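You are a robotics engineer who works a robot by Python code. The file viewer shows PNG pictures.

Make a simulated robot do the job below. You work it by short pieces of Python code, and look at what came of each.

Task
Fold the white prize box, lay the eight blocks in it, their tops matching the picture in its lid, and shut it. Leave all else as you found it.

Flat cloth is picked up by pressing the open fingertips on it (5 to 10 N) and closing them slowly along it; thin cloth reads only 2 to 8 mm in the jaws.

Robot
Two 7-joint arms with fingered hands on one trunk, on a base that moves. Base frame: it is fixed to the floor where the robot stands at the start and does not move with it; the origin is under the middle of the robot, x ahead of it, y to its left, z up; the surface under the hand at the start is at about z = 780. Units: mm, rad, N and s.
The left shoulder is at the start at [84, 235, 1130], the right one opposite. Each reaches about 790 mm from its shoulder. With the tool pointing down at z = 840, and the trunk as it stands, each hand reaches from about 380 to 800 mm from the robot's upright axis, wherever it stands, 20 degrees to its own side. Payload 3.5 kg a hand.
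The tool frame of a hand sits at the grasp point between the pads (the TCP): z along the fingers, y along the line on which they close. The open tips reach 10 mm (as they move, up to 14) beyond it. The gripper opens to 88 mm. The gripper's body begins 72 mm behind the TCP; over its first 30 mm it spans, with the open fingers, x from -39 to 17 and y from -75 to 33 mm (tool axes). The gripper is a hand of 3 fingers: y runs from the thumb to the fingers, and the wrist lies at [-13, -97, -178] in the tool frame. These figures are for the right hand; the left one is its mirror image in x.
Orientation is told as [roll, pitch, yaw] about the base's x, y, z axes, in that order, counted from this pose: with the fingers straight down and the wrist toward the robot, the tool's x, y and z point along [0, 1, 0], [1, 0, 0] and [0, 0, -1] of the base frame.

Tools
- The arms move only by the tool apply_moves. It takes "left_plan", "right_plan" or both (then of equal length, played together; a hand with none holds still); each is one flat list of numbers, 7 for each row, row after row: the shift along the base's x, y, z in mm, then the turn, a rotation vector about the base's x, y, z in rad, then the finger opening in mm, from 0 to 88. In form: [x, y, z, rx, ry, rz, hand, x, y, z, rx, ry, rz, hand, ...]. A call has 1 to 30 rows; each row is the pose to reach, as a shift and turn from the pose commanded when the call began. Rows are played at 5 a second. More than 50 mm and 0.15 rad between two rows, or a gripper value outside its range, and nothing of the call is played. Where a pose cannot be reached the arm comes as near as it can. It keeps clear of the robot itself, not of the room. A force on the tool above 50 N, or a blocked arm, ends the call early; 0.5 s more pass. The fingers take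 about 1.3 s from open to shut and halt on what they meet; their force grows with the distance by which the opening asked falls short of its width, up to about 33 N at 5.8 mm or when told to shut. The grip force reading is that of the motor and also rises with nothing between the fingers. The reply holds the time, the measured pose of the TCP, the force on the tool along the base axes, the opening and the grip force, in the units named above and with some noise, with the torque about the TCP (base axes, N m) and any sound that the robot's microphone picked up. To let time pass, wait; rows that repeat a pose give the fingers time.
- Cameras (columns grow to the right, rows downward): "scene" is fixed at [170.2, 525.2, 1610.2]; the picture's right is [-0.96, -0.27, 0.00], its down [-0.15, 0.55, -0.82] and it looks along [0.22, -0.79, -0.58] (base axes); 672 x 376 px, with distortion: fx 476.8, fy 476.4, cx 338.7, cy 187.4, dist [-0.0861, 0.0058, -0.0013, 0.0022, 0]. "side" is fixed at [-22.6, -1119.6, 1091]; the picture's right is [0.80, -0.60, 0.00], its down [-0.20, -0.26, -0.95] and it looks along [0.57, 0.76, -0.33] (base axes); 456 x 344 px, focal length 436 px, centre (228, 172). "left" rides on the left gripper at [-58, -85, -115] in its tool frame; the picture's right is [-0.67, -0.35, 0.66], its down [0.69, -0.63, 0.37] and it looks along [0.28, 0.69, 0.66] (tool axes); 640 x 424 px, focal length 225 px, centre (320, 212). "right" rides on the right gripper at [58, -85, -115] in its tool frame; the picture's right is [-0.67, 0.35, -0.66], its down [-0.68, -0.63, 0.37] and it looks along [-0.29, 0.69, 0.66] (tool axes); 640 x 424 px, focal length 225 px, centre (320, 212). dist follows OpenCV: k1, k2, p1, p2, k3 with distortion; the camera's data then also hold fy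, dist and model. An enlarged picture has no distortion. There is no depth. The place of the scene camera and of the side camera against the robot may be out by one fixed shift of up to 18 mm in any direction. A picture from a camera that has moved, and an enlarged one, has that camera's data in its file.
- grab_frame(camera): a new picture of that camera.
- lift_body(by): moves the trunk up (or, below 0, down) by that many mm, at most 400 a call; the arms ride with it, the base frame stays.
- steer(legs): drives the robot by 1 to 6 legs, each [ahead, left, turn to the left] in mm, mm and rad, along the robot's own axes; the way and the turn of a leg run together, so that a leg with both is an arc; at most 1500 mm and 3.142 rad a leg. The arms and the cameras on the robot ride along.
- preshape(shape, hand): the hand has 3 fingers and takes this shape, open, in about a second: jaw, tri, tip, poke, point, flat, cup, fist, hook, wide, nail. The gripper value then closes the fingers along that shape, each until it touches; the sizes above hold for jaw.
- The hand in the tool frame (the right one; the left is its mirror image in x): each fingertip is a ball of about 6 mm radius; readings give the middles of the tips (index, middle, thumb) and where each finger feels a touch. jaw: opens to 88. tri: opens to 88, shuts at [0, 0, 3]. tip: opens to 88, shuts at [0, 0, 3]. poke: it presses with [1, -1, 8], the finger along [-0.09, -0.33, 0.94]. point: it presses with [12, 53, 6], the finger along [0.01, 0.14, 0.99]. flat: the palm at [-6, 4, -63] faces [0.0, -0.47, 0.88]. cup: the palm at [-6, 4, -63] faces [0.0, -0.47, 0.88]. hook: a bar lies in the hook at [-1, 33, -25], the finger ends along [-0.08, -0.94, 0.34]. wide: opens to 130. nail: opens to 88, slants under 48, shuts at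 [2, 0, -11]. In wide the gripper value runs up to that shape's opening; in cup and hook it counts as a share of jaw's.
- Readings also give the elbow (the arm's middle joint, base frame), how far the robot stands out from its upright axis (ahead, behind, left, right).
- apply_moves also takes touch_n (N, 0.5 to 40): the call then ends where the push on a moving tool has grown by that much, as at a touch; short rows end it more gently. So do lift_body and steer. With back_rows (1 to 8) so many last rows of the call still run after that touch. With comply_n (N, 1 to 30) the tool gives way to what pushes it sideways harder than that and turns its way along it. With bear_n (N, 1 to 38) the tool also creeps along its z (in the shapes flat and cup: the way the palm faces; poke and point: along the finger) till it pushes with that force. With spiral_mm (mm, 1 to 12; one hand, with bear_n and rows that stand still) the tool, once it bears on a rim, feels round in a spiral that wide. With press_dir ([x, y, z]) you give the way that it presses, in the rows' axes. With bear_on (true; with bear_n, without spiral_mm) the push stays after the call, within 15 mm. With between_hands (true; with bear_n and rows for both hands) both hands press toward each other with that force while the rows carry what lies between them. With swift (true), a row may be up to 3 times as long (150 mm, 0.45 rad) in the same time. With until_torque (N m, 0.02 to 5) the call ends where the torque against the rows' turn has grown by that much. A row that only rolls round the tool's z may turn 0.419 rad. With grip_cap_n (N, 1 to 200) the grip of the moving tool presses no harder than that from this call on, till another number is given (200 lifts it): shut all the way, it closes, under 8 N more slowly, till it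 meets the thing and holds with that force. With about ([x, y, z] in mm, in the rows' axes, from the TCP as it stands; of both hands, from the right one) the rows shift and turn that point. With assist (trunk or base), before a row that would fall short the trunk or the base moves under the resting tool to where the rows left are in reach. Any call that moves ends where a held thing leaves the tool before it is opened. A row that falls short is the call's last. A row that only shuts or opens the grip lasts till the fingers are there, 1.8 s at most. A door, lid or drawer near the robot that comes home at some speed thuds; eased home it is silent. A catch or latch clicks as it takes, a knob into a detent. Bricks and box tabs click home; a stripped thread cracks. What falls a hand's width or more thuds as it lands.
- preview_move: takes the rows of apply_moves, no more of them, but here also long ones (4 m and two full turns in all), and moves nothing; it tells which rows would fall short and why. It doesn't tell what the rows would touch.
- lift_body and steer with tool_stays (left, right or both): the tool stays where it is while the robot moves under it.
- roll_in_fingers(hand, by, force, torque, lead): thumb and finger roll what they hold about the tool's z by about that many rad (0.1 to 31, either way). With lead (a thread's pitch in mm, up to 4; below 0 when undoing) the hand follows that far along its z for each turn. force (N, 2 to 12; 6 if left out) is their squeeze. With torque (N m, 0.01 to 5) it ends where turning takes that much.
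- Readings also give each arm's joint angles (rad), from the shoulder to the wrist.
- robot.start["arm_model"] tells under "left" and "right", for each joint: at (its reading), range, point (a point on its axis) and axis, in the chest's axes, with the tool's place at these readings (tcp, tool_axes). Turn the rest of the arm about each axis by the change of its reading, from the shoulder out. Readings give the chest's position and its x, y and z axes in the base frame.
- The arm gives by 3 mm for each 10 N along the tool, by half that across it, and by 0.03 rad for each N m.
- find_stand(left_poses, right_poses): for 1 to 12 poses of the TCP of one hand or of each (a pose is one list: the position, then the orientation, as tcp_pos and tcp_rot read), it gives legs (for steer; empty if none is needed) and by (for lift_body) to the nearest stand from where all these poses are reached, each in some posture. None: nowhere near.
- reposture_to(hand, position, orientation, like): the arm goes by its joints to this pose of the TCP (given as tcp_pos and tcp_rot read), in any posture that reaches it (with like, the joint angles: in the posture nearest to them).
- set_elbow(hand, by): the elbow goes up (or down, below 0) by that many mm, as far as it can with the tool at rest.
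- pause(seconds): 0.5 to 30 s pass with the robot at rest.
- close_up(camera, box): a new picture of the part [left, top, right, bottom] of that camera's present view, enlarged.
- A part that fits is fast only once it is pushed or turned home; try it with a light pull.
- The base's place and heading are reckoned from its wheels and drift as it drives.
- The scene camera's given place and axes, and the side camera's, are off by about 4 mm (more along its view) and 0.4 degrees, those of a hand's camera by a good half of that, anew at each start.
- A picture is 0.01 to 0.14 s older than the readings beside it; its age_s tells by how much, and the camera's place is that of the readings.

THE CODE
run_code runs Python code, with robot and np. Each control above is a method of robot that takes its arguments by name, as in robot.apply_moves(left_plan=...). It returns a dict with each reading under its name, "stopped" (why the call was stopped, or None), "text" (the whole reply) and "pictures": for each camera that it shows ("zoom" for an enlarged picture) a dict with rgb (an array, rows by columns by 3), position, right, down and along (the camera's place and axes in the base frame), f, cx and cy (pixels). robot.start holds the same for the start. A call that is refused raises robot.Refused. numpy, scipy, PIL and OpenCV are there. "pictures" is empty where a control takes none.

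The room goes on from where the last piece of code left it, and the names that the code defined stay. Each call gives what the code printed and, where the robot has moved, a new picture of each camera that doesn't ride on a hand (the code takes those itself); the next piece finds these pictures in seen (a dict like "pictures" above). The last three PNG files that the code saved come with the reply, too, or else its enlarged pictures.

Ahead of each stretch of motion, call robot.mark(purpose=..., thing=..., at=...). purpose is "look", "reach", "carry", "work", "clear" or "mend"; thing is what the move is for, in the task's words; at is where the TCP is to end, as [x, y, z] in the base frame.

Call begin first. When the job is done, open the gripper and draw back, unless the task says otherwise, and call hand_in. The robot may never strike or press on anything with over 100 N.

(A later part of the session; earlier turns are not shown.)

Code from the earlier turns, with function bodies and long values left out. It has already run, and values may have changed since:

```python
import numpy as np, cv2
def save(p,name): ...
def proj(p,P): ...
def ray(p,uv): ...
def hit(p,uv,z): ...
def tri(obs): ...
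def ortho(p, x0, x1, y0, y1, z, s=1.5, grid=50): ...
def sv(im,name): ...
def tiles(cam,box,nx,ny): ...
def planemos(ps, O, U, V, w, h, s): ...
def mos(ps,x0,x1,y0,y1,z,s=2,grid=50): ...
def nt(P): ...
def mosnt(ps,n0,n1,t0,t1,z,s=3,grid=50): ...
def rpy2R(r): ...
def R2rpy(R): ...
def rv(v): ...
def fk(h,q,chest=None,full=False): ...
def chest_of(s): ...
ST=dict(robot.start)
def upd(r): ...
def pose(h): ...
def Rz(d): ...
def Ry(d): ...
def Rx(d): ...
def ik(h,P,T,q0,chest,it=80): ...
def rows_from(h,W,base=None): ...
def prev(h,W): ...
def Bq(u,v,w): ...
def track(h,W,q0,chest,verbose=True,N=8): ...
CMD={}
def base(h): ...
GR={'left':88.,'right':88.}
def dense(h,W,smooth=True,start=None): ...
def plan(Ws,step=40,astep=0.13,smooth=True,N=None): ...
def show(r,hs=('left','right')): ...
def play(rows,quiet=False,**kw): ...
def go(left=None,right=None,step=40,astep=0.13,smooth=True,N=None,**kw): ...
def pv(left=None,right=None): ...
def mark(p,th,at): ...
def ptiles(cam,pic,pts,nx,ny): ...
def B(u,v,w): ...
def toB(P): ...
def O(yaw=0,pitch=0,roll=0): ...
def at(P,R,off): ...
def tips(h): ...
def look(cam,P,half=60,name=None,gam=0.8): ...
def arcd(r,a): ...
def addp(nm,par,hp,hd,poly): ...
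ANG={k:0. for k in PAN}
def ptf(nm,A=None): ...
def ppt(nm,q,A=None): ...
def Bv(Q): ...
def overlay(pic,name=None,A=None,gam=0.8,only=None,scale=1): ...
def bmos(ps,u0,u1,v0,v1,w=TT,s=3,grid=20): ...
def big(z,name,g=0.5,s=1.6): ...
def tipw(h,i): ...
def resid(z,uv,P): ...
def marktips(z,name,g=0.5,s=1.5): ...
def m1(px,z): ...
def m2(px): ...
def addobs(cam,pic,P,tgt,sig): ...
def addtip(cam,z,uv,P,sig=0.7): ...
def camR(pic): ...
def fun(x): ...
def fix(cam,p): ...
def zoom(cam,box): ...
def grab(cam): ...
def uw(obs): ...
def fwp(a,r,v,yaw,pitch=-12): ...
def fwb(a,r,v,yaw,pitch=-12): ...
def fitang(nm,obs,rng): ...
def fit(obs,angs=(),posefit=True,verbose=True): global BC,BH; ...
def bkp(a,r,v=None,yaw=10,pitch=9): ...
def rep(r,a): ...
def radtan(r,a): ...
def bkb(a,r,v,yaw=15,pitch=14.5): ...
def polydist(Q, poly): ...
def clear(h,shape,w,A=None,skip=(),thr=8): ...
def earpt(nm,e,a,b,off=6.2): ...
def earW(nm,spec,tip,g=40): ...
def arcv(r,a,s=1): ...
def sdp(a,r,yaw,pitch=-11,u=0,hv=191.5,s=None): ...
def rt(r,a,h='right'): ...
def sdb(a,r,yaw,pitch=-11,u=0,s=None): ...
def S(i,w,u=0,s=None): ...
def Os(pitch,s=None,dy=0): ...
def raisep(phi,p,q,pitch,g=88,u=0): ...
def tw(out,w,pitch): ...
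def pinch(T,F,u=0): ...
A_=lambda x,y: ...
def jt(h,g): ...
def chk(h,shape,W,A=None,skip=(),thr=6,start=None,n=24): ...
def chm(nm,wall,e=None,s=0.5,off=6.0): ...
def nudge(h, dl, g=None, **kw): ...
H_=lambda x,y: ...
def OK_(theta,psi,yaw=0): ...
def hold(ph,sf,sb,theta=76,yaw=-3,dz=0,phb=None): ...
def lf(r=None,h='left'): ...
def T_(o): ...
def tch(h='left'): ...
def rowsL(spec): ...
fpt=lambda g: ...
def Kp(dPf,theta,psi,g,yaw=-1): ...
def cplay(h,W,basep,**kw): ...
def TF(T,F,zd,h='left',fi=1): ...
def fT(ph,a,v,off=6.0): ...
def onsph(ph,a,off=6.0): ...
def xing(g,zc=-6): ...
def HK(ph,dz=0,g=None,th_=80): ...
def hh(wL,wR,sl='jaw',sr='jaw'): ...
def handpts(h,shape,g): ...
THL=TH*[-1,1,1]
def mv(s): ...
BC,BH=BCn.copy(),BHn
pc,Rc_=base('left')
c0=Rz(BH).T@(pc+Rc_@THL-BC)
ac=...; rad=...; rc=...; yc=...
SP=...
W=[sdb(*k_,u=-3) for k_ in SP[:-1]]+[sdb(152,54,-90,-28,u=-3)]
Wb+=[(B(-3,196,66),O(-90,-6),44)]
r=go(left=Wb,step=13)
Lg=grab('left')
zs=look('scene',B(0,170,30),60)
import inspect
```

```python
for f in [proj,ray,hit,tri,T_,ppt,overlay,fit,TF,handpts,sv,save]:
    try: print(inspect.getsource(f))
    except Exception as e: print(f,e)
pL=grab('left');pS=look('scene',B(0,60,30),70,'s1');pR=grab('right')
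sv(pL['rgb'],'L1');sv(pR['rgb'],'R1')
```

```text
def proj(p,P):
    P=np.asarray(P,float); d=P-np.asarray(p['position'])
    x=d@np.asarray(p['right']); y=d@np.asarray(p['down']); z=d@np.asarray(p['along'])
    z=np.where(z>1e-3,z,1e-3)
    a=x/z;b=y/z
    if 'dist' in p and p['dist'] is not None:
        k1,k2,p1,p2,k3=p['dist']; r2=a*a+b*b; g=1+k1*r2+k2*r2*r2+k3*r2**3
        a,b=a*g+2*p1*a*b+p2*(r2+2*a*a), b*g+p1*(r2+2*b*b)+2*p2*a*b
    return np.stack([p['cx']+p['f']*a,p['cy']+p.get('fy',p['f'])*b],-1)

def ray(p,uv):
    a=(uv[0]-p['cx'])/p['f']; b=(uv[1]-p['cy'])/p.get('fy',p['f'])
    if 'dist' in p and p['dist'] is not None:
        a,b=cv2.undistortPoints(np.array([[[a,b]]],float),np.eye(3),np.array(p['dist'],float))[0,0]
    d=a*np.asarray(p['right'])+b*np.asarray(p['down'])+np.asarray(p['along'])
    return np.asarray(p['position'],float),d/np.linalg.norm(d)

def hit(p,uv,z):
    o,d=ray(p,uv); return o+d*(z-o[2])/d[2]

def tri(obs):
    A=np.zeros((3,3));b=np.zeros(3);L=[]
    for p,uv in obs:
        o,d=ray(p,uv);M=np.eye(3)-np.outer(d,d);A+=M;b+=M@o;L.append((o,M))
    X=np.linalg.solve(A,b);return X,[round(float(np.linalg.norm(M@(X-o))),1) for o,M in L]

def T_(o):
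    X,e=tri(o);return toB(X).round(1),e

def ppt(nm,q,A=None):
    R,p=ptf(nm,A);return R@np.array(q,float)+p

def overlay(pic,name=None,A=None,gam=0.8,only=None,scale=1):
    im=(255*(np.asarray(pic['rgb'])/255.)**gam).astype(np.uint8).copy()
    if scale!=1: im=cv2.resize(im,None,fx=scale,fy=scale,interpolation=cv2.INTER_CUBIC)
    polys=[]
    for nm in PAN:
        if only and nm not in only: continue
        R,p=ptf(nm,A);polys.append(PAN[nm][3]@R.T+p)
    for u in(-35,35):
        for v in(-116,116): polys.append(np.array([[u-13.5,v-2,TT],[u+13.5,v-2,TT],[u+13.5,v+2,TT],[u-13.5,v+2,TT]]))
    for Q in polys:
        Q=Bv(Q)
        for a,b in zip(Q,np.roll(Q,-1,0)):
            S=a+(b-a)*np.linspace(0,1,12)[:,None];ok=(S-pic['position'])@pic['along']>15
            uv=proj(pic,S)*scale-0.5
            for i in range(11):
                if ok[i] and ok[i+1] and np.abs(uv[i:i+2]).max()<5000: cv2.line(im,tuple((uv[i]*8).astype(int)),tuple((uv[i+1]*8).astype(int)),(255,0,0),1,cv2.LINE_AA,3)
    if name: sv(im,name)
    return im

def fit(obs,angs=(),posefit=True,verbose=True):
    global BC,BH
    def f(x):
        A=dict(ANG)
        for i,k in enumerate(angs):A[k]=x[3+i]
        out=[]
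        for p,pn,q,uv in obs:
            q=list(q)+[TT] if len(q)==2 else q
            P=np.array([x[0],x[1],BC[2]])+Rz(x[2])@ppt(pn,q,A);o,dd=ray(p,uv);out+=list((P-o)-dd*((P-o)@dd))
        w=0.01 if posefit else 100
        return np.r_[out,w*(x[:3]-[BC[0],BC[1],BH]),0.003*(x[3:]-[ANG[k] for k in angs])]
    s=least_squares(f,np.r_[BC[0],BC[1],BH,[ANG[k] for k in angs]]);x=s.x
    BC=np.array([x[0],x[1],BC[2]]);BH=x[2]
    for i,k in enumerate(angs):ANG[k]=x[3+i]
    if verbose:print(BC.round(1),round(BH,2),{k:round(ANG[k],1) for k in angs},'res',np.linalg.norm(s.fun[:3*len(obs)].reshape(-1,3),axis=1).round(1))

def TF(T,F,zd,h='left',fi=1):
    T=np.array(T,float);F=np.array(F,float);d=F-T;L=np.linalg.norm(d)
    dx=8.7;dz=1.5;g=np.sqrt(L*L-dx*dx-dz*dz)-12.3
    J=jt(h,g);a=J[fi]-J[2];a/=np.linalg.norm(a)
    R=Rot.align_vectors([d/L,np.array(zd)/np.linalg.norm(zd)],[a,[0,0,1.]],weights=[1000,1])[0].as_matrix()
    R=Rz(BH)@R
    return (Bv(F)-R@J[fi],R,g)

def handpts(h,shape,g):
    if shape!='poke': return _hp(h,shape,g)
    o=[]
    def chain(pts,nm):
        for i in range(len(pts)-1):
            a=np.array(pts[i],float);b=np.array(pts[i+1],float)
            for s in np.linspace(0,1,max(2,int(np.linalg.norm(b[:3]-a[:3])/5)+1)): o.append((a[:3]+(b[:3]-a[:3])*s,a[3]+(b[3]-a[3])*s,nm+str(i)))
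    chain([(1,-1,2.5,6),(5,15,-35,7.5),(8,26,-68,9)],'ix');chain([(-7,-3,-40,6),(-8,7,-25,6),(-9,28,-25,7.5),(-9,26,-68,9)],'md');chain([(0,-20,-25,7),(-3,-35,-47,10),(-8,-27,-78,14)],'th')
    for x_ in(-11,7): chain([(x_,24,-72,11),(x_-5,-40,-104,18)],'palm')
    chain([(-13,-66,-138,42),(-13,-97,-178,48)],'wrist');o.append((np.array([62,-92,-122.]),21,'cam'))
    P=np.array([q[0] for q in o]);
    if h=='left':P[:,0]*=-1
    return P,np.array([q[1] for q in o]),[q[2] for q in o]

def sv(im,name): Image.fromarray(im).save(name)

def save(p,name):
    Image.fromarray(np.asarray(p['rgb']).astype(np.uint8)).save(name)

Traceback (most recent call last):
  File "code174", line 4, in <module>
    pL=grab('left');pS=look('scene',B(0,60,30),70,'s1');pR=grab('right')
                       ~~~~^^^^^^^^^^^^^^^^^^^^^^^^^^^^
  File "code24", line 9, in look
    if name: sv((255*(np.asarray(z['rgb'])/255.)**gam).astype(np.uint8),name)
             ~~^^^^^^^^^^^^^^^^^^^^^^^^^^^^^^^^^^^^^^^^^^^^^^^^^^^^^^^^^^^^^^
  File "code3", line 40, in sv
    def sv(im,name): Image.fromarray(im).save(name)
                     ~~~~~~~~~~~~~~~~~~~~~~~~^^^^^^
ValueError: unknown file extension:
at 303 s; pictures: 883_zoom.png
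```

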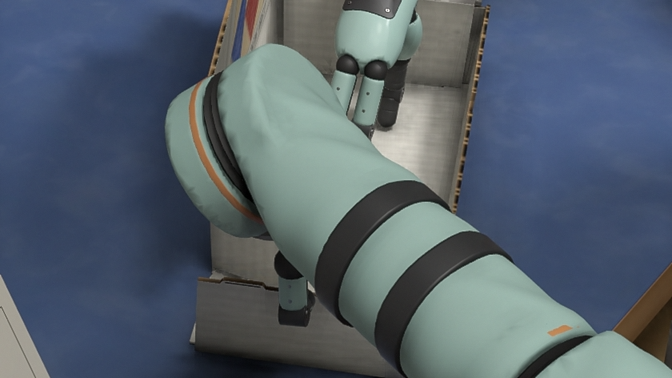

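```python
pL=grab('left');pR=grab('right');pD=grab('side')
overlay(pL,'L1.png',scale=1.5);overlay(pR,'R1.png',scale=1.5)
zs=look('side',B(0,150,30),40);overlay(zs,'s1.png',scale=1.5)
print(tips('left'),tips('right'))
```

```text
[[ -3.6 167.8  77.9]
 [  5.4 202.7 102.6]
 [ -3.6 224.8  73.2]] [[ -7.3   1.6  10.1]
 [  8.7   0.4   9.3]
 [-15.8 -55.3   9.8]]
at 303 s; pictures: L1.png, R1.png, s1.png
```

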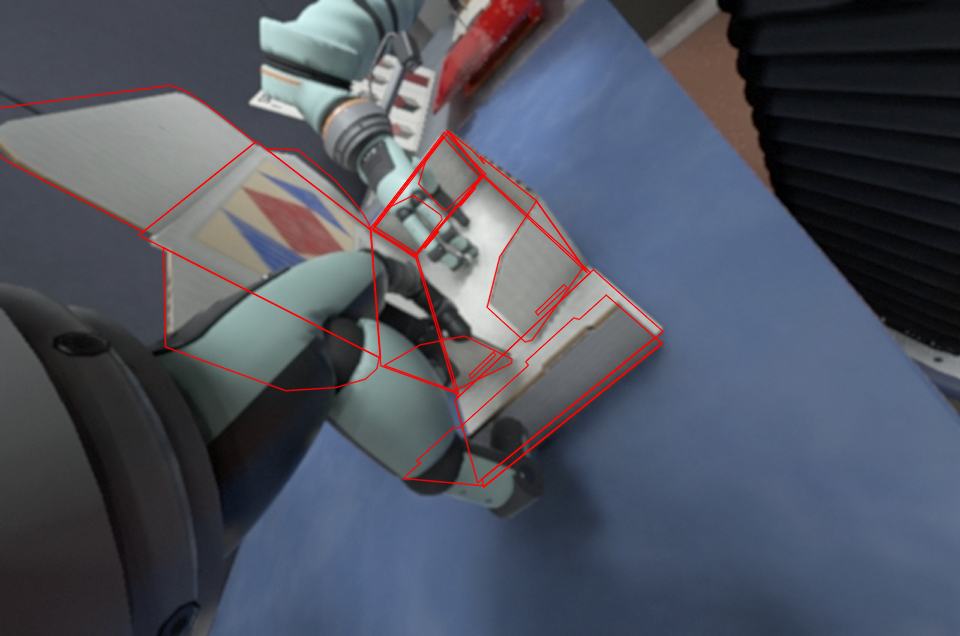

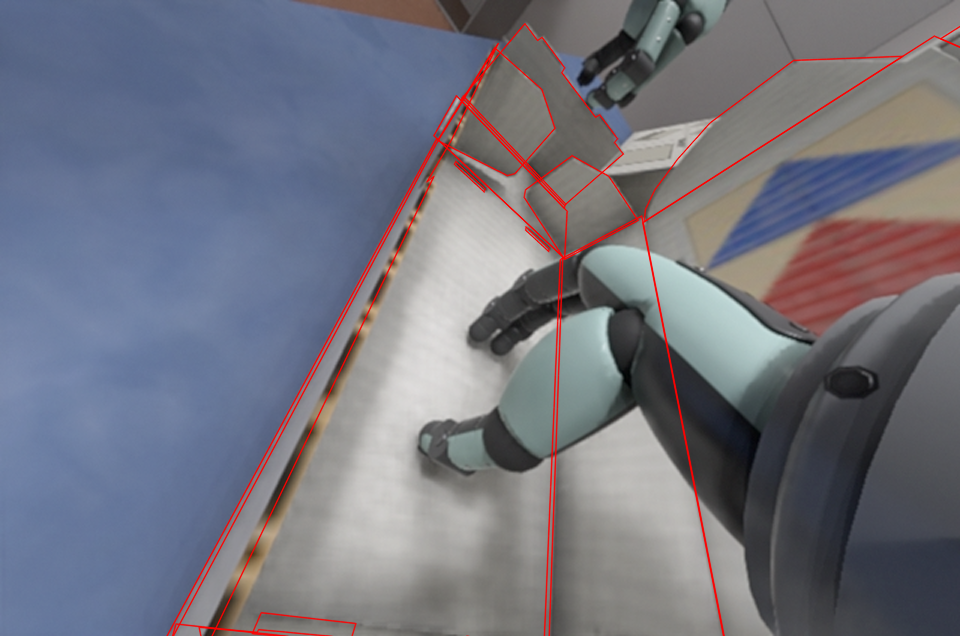

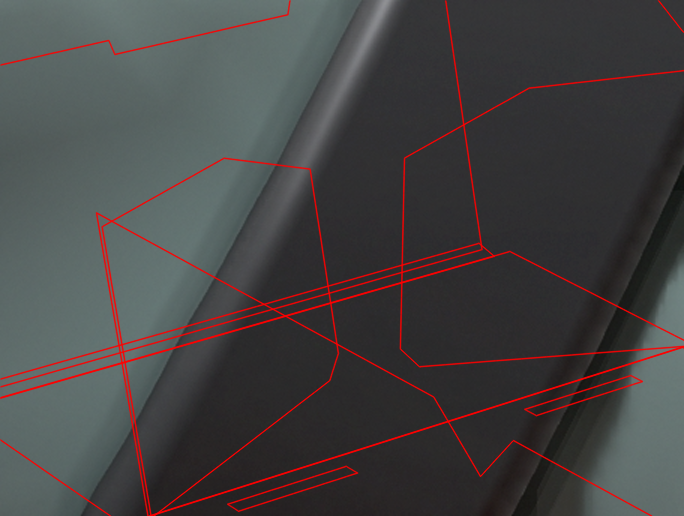

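```python
z=zoom('left',[290,160,470,340]);overlay(z,'z1.png')
save(z,'z1raw.png')
z2=zoom('right',[280,0,460,180]);overlay(z2,'z2.png');print(z['rgb'].shape)
```

```text
(424, 640, 3)
at 303 s; pictures: z1.png, z1raw.png, z2.png
```

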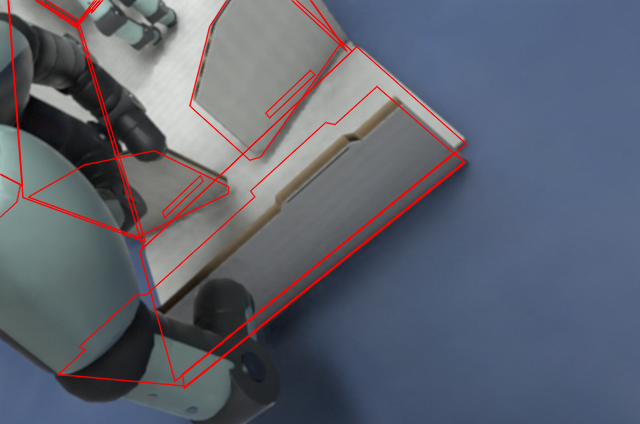

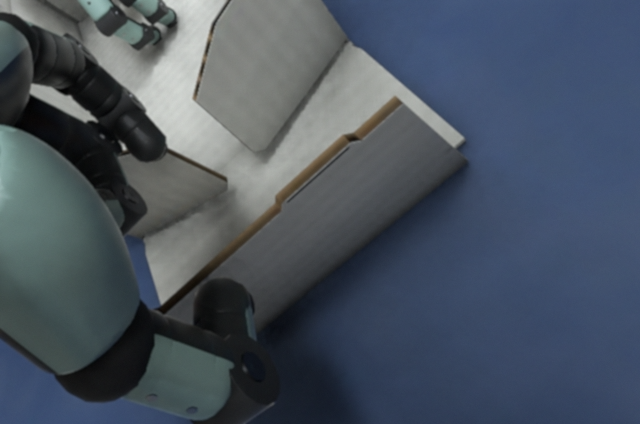

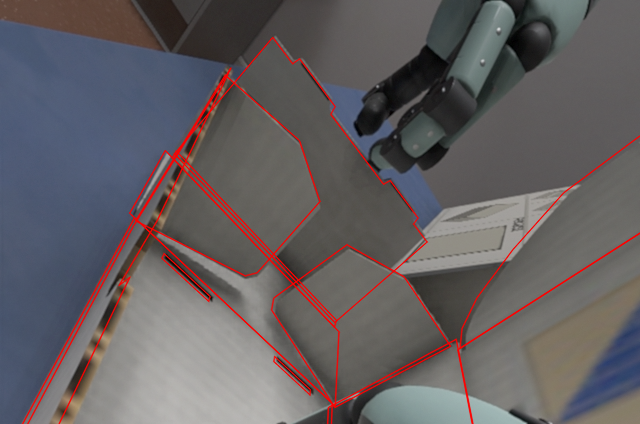

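```python
fit([(z,'inL',(-61,257.8),(396,97)),(z,'inL',(-47,261),(346,135)),(z,'inL',(-22,261),(275,197)),(z2,'inL',(-61,257.8),(274,37)),(z2,'inL',(61,257.8),(426,242))],('inL',),posefit=False)
for q in [(0,195,1.4),(0,230,1.4),(0,237,1.4),(0,257.8,1.4)]: print(q,ppt('inL',q).round(1))
import linecache
ks=sorted([k for k in linecache.cache if k.startswith('code')],key=lambda s:int(s[4:]))
print(ks[-1],len(ks))
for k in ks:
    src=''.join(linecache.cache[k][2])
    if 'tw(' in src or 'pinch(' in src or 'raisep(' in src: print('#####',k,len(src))
```

```text
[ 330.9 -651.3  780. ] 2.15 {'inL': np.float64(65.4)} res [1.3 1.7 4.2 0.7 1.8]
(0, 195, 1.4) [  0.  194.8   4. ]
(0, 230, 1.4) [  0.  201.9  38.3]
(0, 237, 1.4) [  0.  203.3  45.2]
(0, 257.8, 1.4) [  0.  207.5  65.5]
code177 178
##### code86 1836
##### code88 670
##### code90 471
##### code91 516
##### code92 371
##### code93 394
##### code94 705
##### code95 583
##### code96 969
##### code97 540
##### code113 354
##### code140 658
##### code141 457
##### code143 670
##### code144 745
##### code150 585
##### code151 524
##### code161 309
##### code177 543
at 303 s; pictures: none, as the robot has not moved
```

```python
pl,Rl=base('left')
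print(clear('left','jaw',(pl,Rl,88),thr=12))
def flap(o,tot): return dict(ANG,outL=o,ridL=(tot-o)*0.16,inL=(tot-o)*0.84,feL=min(90,max(68,68+(o-40)*0.45)),beL=min(90,max(68,68+(o-40)*0.45)))
def pin(o,tot,rho=42,g=0,u=0):
    A=flap(o,tot);c=ppt('inL',(u,195+rho,1.4),A);R=O(-90,tot-90)
    return (at(Bv(c),R,[0,0,4.0]),R,g)
LP=[(1,78.5),(10,82),(22,88),(35,96),(48,105),(60,113),(68,119)]
for o,tt in LP:
    w=pin(o,tt);print(o,tt,toB(w[0]),{k:v for k,v in clear('left','jaw',w,flap(o,tt),thr=12).items() if not k.startswith('inL')},hh(w,(*pose('right'),50)))
_=track('left',[pin(*k) for k in LP],ST['left_joint angles'],chest_of(ST))
print(clear('left','jaw',pin(1,78.5,g=30),thr=12))
```

```text
{'feL/ix0': 8, 'beL/md0': 10}
1 78.5 [  0.  204.   49.1] {} (150, 'ix1', 'ix1')
10 82 [ -0.  199.9  60.8] {} (147, 'ix1', 'ix2')
22 88 [ -0.  190.8  75.6] {} (138, 'ix1', 'ix2')
35 96 [  0.  176.4  89.6] {} (122, 'ix1', 'ix2')
48 105 [ -0.  158.3 100.3] {} (103, 'ix1', 'ix2')
60 113 [ -0.  139.9 106.9] {} (83, 'ix1', 'ix2')
68 119 [  0.  126.5 109.1] {'tuck/wrist': 3} (69, 'ix2', 'ix2')
[ 323. -447.  829.] [ 0.83  0.83 -0.61  1.56  2.15 -1.43 -0.65] err0.000 elbow [  78. -182.  969.]
[ 323. -452.  841.] [ 0.88  0.85 -0.64  1.6   2.12 -1.44 -0.56] err0.000 elbow [  87. -181.  980.]
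[ 324. -461.  856.] [ 0.97  0.86 -0.71  1.64  2.07 -1.48 -0.41] err0.000 elbow [ 104. -186.  999.]
[ 324. -475.  870.] [ 1.1   0.84 -0.81  1.66  2.02 -1.56 -0.24] err0.000 elbow [ 127. -200. 1021.]
[ 325. -493.  880.] [ 1.24  0.78 -0.93  1.65  2.   -1.66 -0.06] err0.000 elbow [ 154. -225. 1044.]
[ 326. -512.  887.] [ 1.36  0.7  -1.03  1.6   2.   -1.76  0.07] err0.000 elbow [ 175. -256. 1064.]
[ 326. -525.  889.] [ 1.44  0.63 -1.11  1.54  2.02 -1.83  0.16] err0.000 elbow [ 188. -282. 1077.]
{}
at 303 s; pictures: none, as the robot has not moved
```

```python
w0=pin(1,78.5,g=26)
mark('reach','left side flap of the box',w0[0])
r=upd(robot.preshape(shape='jaw',hand='left'));GR['left']=88
r=go(left=[(B(-1,201,58),O(-90,-9),50),w0],step=6,N=4)
print(tips('left'))
r=play({'left':[(w0[0],w0[1],0)]},grip_cap_n=12);print(tips('left'),tch(),lf())
Lg=look('left',B(0,190,40),110);overlay(Lg,'a.png',scale=1.5,only=['outL','ridL','inL'])
```

```text
t 305.5 stopped: None
  left [323.8, -449.3, 825.7] [-0.002, -0.205, -1.535] F [-0.8, 0.5, -0.1] w 31.8 gf 16.1
  | right_touch: [[7.9, 28.9, 8.7], [-8.0, 30.8, 9.1], [3.0, -33.5, 8.4]]
  | left joints allow a turn about the tool's z of: [3.491, -2.443]
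  | stops so far: 1, the hardest at 51 N
[[ -4.6 180.4  47.2]
 [  9.6 180.2  47.6]
 [ -0.  223.1  39.4]]
t 307.2 stopped: None
  left [323.7, -449.2, 825.7] [-0.002, -0.205, -1.534] F [-0.9, -0.2, 0.0] w 0.0 gf 12.0
  | left_mean force: [0.1, -0.02, 0.12]
  | left_touch: [[-4.6, -1.4, 3.7], [9.3, -1.5, 3.2], [-0.6, -3.9, 1.6]]
  | right_mean force: [0.23, 0.91, 21.21]
  | right_touch: [[8.2, 29.1, 9.0], [-8.6, 30.7, 9.0], [2.9, -33.5, 10.0]]
  | left joints allow a turn about the tool's z of: [3.491, -2.443]
  | stops so far: 1, the hardest at 51 N
[[ -3.8 198.6  43.4]
 [  9.8 198.8  43.6]
 [  0.4 209.7  42.1]] [array([ -4.2, 202.9,  41.8]), array([  9.7, 203. ,  42.2]), array([-2.000e-01,  2.057e+02,  4.330e+01])] (array([-0.9, -0.2,  0. ]), array([-0.03, -0.01, -0.01]))
at 307 s; pictures: scene, side, a.png
```

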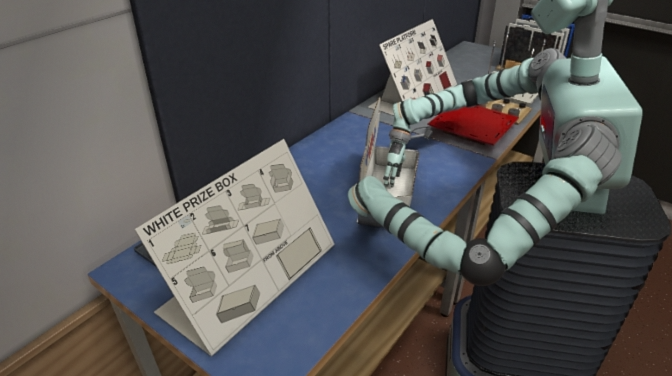

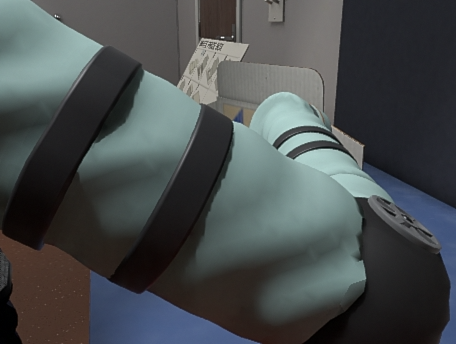

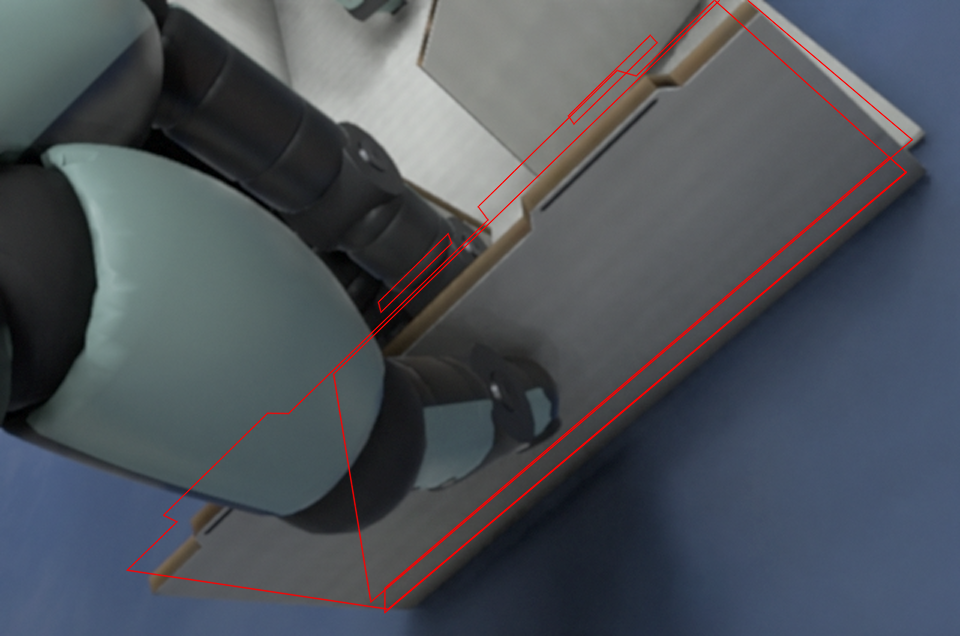

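```python
W=[pin(*k) for k in [(5,80),(10,82),(16,85),(22,88),(28,91.5),(35,96)]]
mark('work','left side wall of the box',pin(62,113)[0])
r=play({'left':W},touch_n=12);print(tips('left'),lf())
if not r['stopped']:
    W=[pin(*k) for k in [(41,100),(48,105),(55,109),(62,113)]]
    r=play({'left':W},touch_n=12);print(tips('left'),lf())
A=flap(62,113)
Lg=look('left',B(0,150,60),150);overlay(Lg,'a.png',A,scale=1.5,only=['outL','ridL','inL','feL','beL'])
Rg=look('right',B(0,130,60),130);overlay(Rg,'b.png',A,scale=1.5,only=['outL','ridL','inL','feL','beL'])
```

```text
t 309.7 stopped: None
  left [325.0, -477.1, 864.9] [-0.002, 0.1, -1.534] F [-0.5, 0.6, -9.4] w 0.0 gf 12.1
  | left_touch: [[-2.3, -1.3, 3.6], [8.4, -0.7, 2.8], [-0.1, -5.9, 2.5]]
  | right_touch: [[8.0, 29.1, 9.4], [-7.0, 30.3, 9.4], [2.8, -32.8, 9.3]]
  | left joints allow a turn about the tool's z of: [1.396, -2.269]
  | stops so far: 1, the hardest at 51 N
[[ -1.  171.8  81.6]
 [  9.1 172.7  81.7]
 [  1.1 183.2  83.7]] (array([-0.5,  0.6, -9.4]), array([-0.  , -0.03, -0.03]))
t 311.0 stopped: stopped in row 2 (right hand): the held thing left the tool; the commanded pose is now the measured one
  left [325.9, -484.9, 873.8] [-0.001, 0.18, -1.537] F [-1.2, 0.3, -2.1] w 0.0 gf 11.4
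  | left_touch: [[-1.6, -1.2, 2.2], [8.2, -1.0, 2.7], [0.6, -4.5, 1.7]]
  | right_touch: [[7.2, 31.6, 9.7], [-7.3, 29.7, 10.1], [2.7, -32.9, 9.9]]
  | left joints allow a turn about the tool's z of: [1.222, -2.094]
  | stops so far: 1, the hardest at 51 N
  | stopped in row 2 (right hand): the held thing left the tool; the commanded pose is now the measured one
[[ -0.4 164.3  90.3]
 [  9.7 165.1  90.5]
 [  3.  175.4  92.9]] (array([-1.2,  0.3, -2.1]), array([-0.05,  0.02, -0.03]))
at 311 s; pictures: scene, side, a.png, b.png
```

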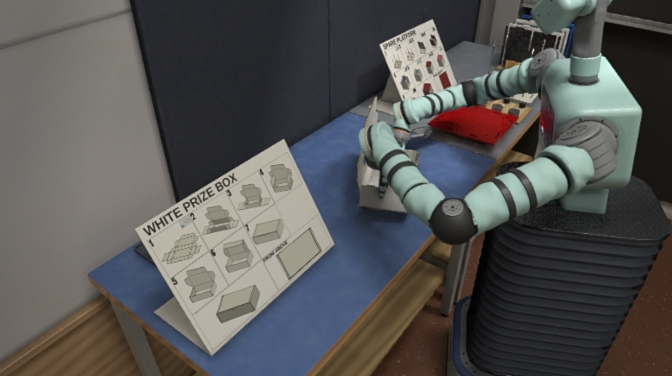

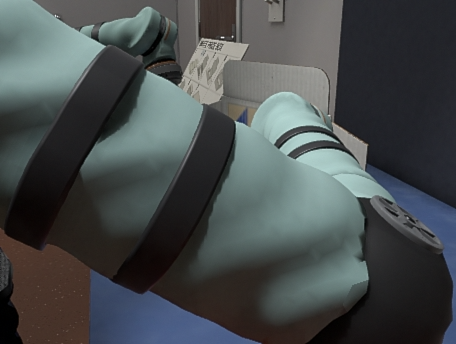

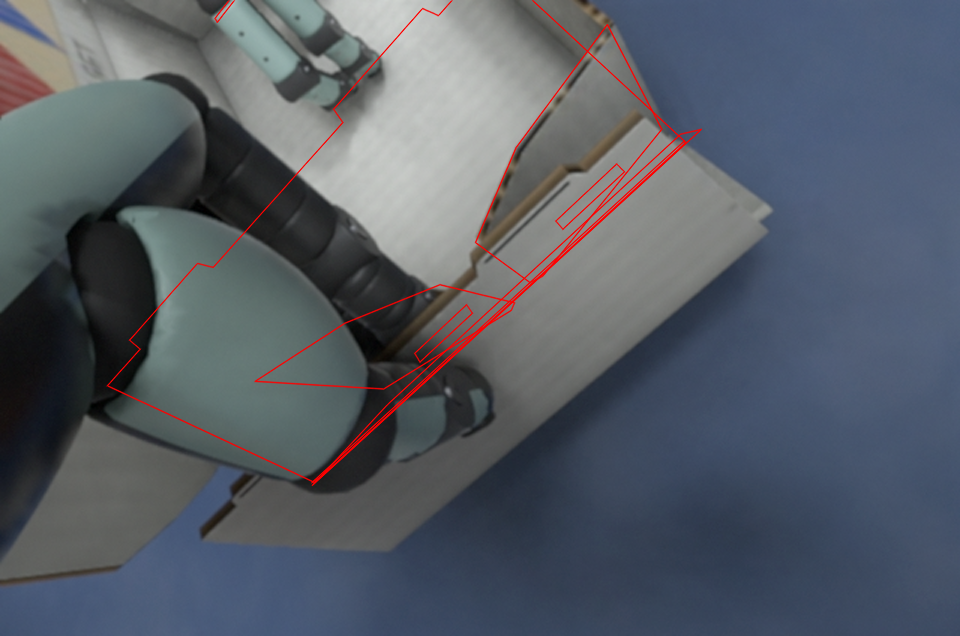

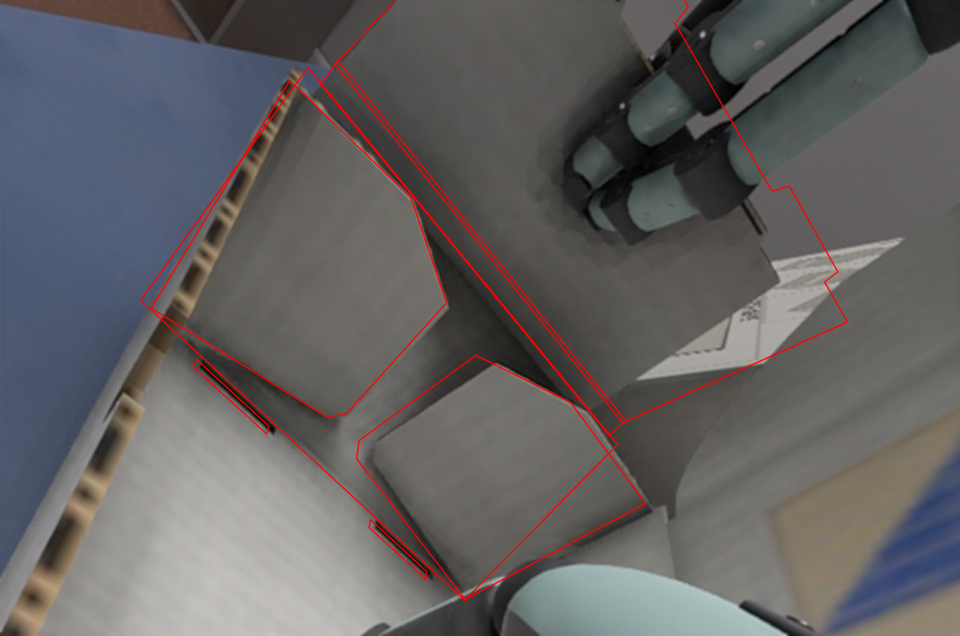

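```python
print(ST['right_ft_force'],toB(pose('right')[0]))
CMD.clear()
if ST['right_ft_force'][2]<15:
    r=upd(robot.apply_moves(right_plan=[0,0,0,0,0,0,50]*3,bear_n=22,bear_on=True));show(r,('right',))
def pin2(o,t_): w=pin(o,t_,rho=43,u=1);return w
W=[pin2(*k) for k in [(47,104),(53,108),(59,111),(64,114),(66,115)]]
r=play({'left':W});print(tips('left'),lf())
A=flap(65,115)
Lg=look('left',B(0,150,60),150);overlay(Lg,'a.png',A,scale=1.5,only=['outL','ridL','inL','feL','beL'])
Rg=look('right',B(0,130,60),130);overlay(Rg,'b.png',A,scale=1.5,only=['outL','ridL','inL','feL','beL'])
```

```text
[0.6, 0.6, 17.2] [ -8.8 -27.6  12.5]
t 312.5 stopped: None
  left [326.4, -519.3, 888.4] [-0.004, 0.431, -1.539] F [1.5, 0.3, -3.3] w 0.0 gf 11.5
  | left_touch: [[-1.9, -1.6, 3.0], [8.3, -0.8, 2.8], [1.2, -4.1, 2.4]]
  | right_touch: [[7.5, 32.8, 10.6], [-7.6, 29.7, 9.1], [3.2, -35.0, 8.6]]
  | left joints allow a turn about the tool's z of: [1.047, -2.443]
  | stops so far: 1, the hardest at 51 N
[[ -1.2 130.8 104.5]
 [  8.9 131.6 104.8]
 [  2.2 140.9 109.7]] (array([ 1.5,  0.2, -3.3]), array([-0.03, -0.01,  0.01]))
at 312 s; pictures: scene, side, a.png, b.png
```

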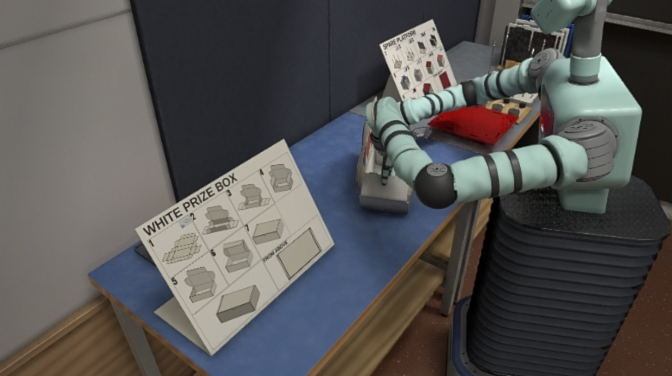

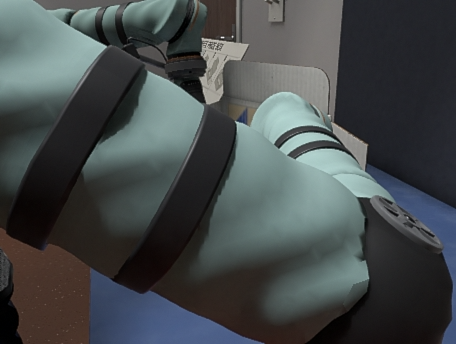

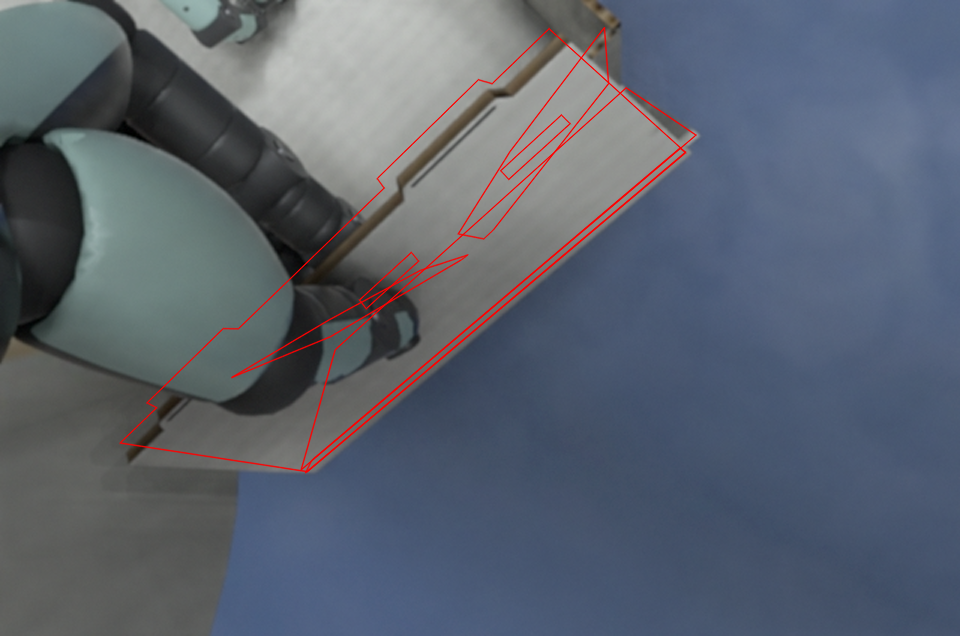

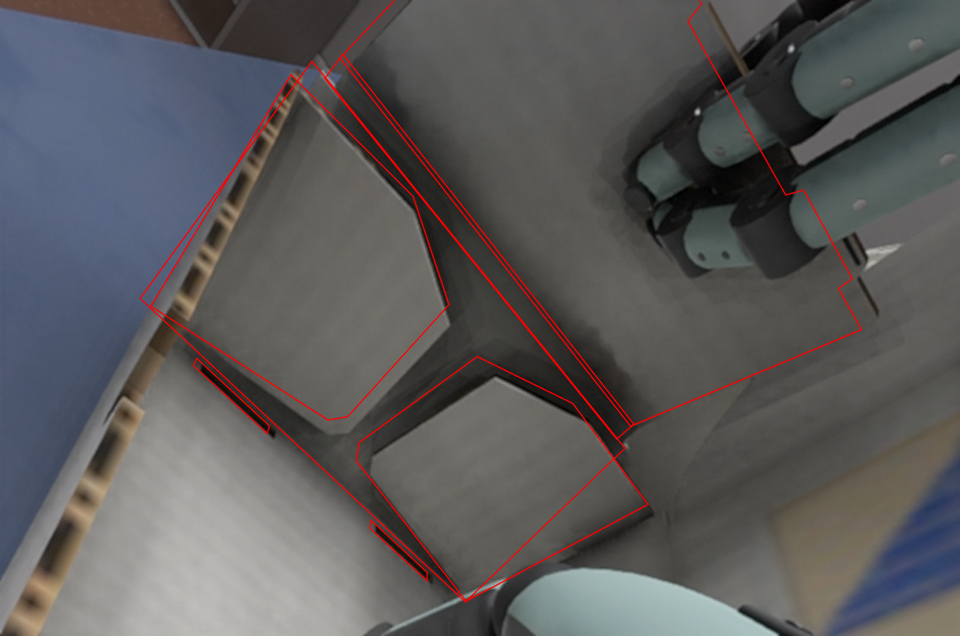

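```python
def twg(out,w,pitch,g=88): R=Os(pitch);return (at(S(-out,w),R,[0,-(g/2+6),1.5]),R,g)
WA=[twg(24,108,21,22),twg(42,98,10,52),twg(60,81,-6,80),twg(74,58,-20),twg(77,37,-31),twg(68,22,-37),twg(58,26,-38)]
WB=[tw(52,35,-38),tw(45,42,-38),tw(35,48,-38),tw(21,51.5,-38),tw(13,52,-38)]
def flp(o,c2): return flap(o,o+c2)
for o,c2 in((30,70),(35,70),(42,70),(35,60),(35,80)):
    print(o,c2,chk('left','jaw',WA[2:],flp(o,c2),thr=5,start=WA[1]))
for w in WB:
    for ph in np.arange(25,95,1.):
        c=clear('left','jaw',w,flp(ph,70),thr=6)
        m=min([v for k_,v in c.items() if k_[:3] in('out','rid','inL') and '/th' in k_]+[9])
        if m>=0:break
    print(toB(w[0]),ph,c,hh(w,(*pose('right'),50)))
_=track('left',WA+WB,ST['left_joint angles'],chest_of(ST))
```

```text
30 70 {'inL/th0': (-6, 78), 'inL/th1': (-1, 130), 'ridL/th0': (-4, 599), 'outL/th0': (-2, 599), 'ridL/th1': (0, 599)}
35 70 {'inL/th0': (-6, 0), 'inL/th1': (2, 52), 'outL/th0': (4, 599), 'ridL/th0': (2, 599), 'ridL/th1': (3, 599)}
42 70 {'inL/th0': (0, 0), 'inL/md2': (4, 546)}
35 60 {'inL/th0': (-7, 104), 'inL/th1': (-6, 130), 'outL/th0': (4, 599), 'ridL/th0': (2, 599), 'ridL/th1': (2, 599)}
35 80 {'inL/th0': (0, 0), 'outL/th0': (4, 599), 'ridL/th0': (3, 599), 'ridL/th1': (3, 599), 'inL/th1': (3, 599)}
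[ -0. 136.  67.] 42.0 {'outL/th0': 1, 'ridL/th0': 1, 'ridL/th1': 2, 'inL/th0': 2, 'inL/th1': 2} (73, 'ix0', 'ix2')
[  0. 129.  74.] 50.0 {'outL/th0': 0, 'ridL/th0': 0, 'ridL/th1': 2, 'inL/th0': 2, 'inL/th1': 2} (69, 'ix0', 'ix2')
[ -0. 119.  80.] 60.0 {'outL/th0': 0, 'outL/th1': 5, 'ridL/th0': 1, 'ridL/th1': 3, 'inL/th0': 3, 'inL/th1': 3} (61, 'ix0', 'ix2')
[ -0.  105.   83.5] 25.0 {'beL/th0': 4, 'inL/th1': 5, 'inL/th2': 4} (50, 'ix0', 'ix2')
[ 0. 97. 84.] 25.0 {'beL/th0': 4} (43, 'ix0', 'ix2')
[ 326. -521.  883.] [ 1.35  0.7  -1.03  1.6   1.99 -1.72  0.06] err0.000 elbow [ 176. -258. 1059.]
[ 326. -519.  874.] [ 1.21  0.74 -0.91  1.64  1.97 -1.58 -0.1 ] err0.001 elbow [ 155. -234. 1030.]
[ 326. -515.  867.] [ 1.01  0.77 -0.73  1.65  2.02 -1.42 -0.36] err0.000 elbow [ 121. -211.  991.]
[ 325. -501.  857.] [ 0.84  0.75 -0.58  1.59  2.17 -1.35 -0.63] err0.001 elbow [  88. -202.  956.]
[ 325. -494.  844.] [ 0.73  0.69 -0.47  1.5   2.32 -1.37 -0.85] err0.001 elbow [  66. -208.  928.]
[ 325. -500.  833.] [ 0.69  0.63 -0.44  1.43  2.39 -1.39 -0.95] err0.000 elbow [  60. -221.  912.]
[ 326. -509.  838.] [ 0.69  0.62 -0.44  1.44  2.38 -1.37 -0.95] err0.000 elbow [  61. -225.  910.]
[ 326. -515.  847.] [ 0.7   0.62 -0.44  1.46  2.37 -1.36 -0.92] err0.000 elbow [  64. -225.  913.]
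[ 326. -522.  854.] [ 0.71  0.62 -0.45  1.48  2.36 -1.34 -0.9 ] err0.000 elbow [  67. -227.  914.]
[ 326. -532.  860.] [ 0.73  0.61 -0.46  1.49  2.33 -1.32 -0.88] err0.000 elbow [  71. -230.  915.]
[ 327. -546.  863.] [ 0.74  0.59 -0.47  1.5   2.3  -1.29 -0.86] err0.000 elbow [  75. -236.  914.]
[ 327. -554.  864.] [ 0.75  0.57 -0.48  1.5   2.28 -1.28 -0.86] err0.000 elbow [  78. -240.  914.]
at 312 s; pictures: none, as the robot has not moved
```

```python
WA=[twg(25,108,21,24),twg(44,99,10,54),twg(64,82,-5,82),twg(78,59,-19),twg(80,37,-31),twg(71,21,-37),twg(62,21,-38)]
mark('work','left side wall of the box',WA[-1][0])
r=go(left=WA,step=13,astep=0.1,grip_cap_n=30);print(tips('left'),lf())
A=flp(35,70)
Lg=look('left',B(0,170,50),170);overlay(Lg,'a.png',A,scale=1.5,only=['outL','ridL','inL','feL','beL'])
zs=look('scene',B(0,130,60),60);overlay(zs,'b.png',A,scale=1.5,only=['outL','ridL','inL','feL','beL'])
```

```text
t 315.4 stopped: None
  left [325.0, -504.8, 831.2] [0.0, -0.662, -1.531] F [-0.2, 1.0, 1.0] w 80.8 gf 0.0
  | right_touch: [[9.1, 33.1, 8.9], [-8.1, 31.0, 10.3], [3.4, -36.1, 9.2]]
  | left joints allow a turn about the tool's z of: [3.316, -0.873]
  | stops so far: 1, the hardest at 51 N
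[[ -4.9 106.7  79.7]
 [  8.7 103.9  78.5]
 [  0.5 185.6  20.6]] (array([-0.2,  1. ,  1. ]), array([-0.  , -0.02,  0.02]))
at 318 s; pictures: scene, side, a.png, b.png
```

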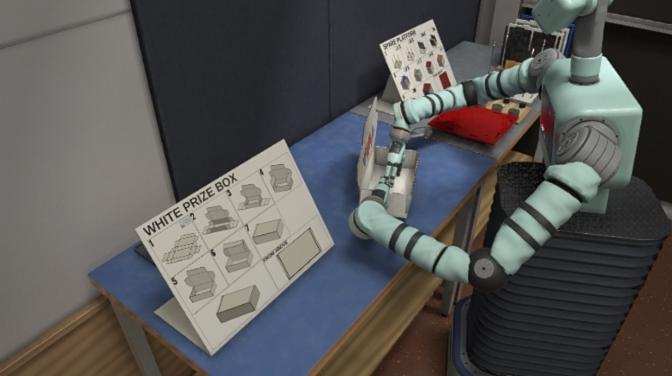

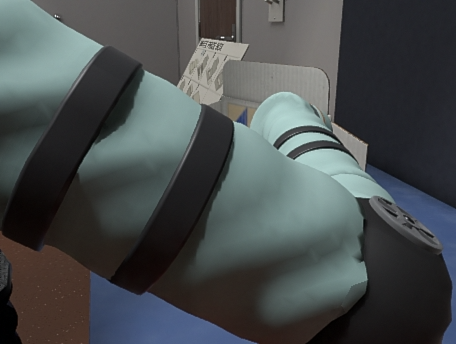

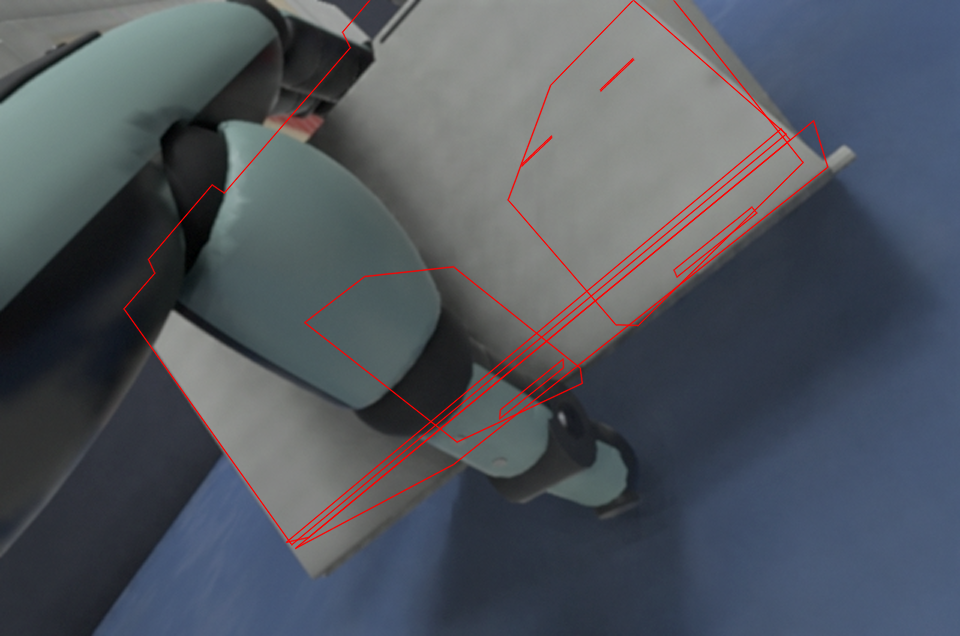

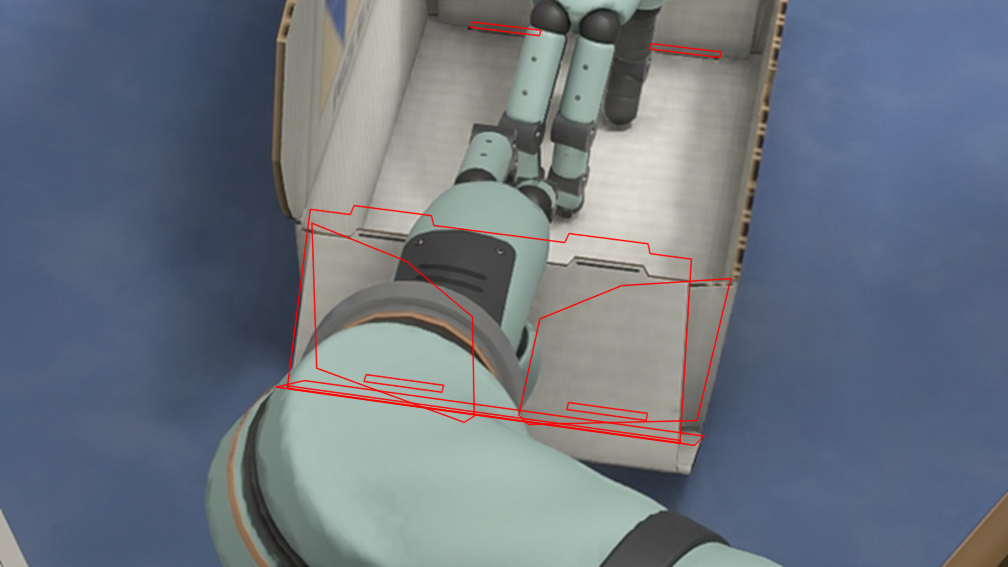

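```python
WB=[tw(58,27,-38),tw(52,35,-38),tw(45,42,-38),tw(35,48,-38),tw(23,51.5,-38),tw(14,52,-38)]
mark('work','left side wall of the box',tw(7,52,-38)[0])
r=play({'left':WB});print(tips('left'),lf(),tch())
A=flp(82,66)
Lg=grab('left');overlay(Lg,'a.png',A,scale=1.5,only=['outL','ridL','inL','front'])
zs=look('scene',B(0,100,60),60);overlay(zs,'b.png',A,scale=1.5,only=['outL','ridL','inL','front','back'])
Rg=grab('right');overlay(Rg,'c.png',A,scale=1.5,only=['outL','ridL','inL','feL','beL'])
```

```text
t 320.3 stopped: None
  left [328.0, -552.9, 861.5] [-0.001, -0.658, -1.532] F [-0.5, 1.3, 0.0] w 86.4 gf 0.1
  | left_touch: [-, -, [0.5, -45.6, 3.2]]
  | right_touch: [[7.9, 33.3, 10.0], [-6.8, 29.9, 9.9], [3.8, -34.5, 9.8]]
  | left joints allow a turn about the tool's z of: [3.491, -0.698]
  | stops so far: 1, the hardest at 51 N
[[ -3.8  58.5 109.9]
 [  9.8  55.6 108.6]
 [  0.8 138.   49.1]] (array([-0.5,  1.3,  0. ]), array([0.08, 0.03, 0.  ])) [None, None, array([  1.2, 132.6,  51.1])]
at 320 s; pictures: scene, side, a.png, b.png, c.png
```

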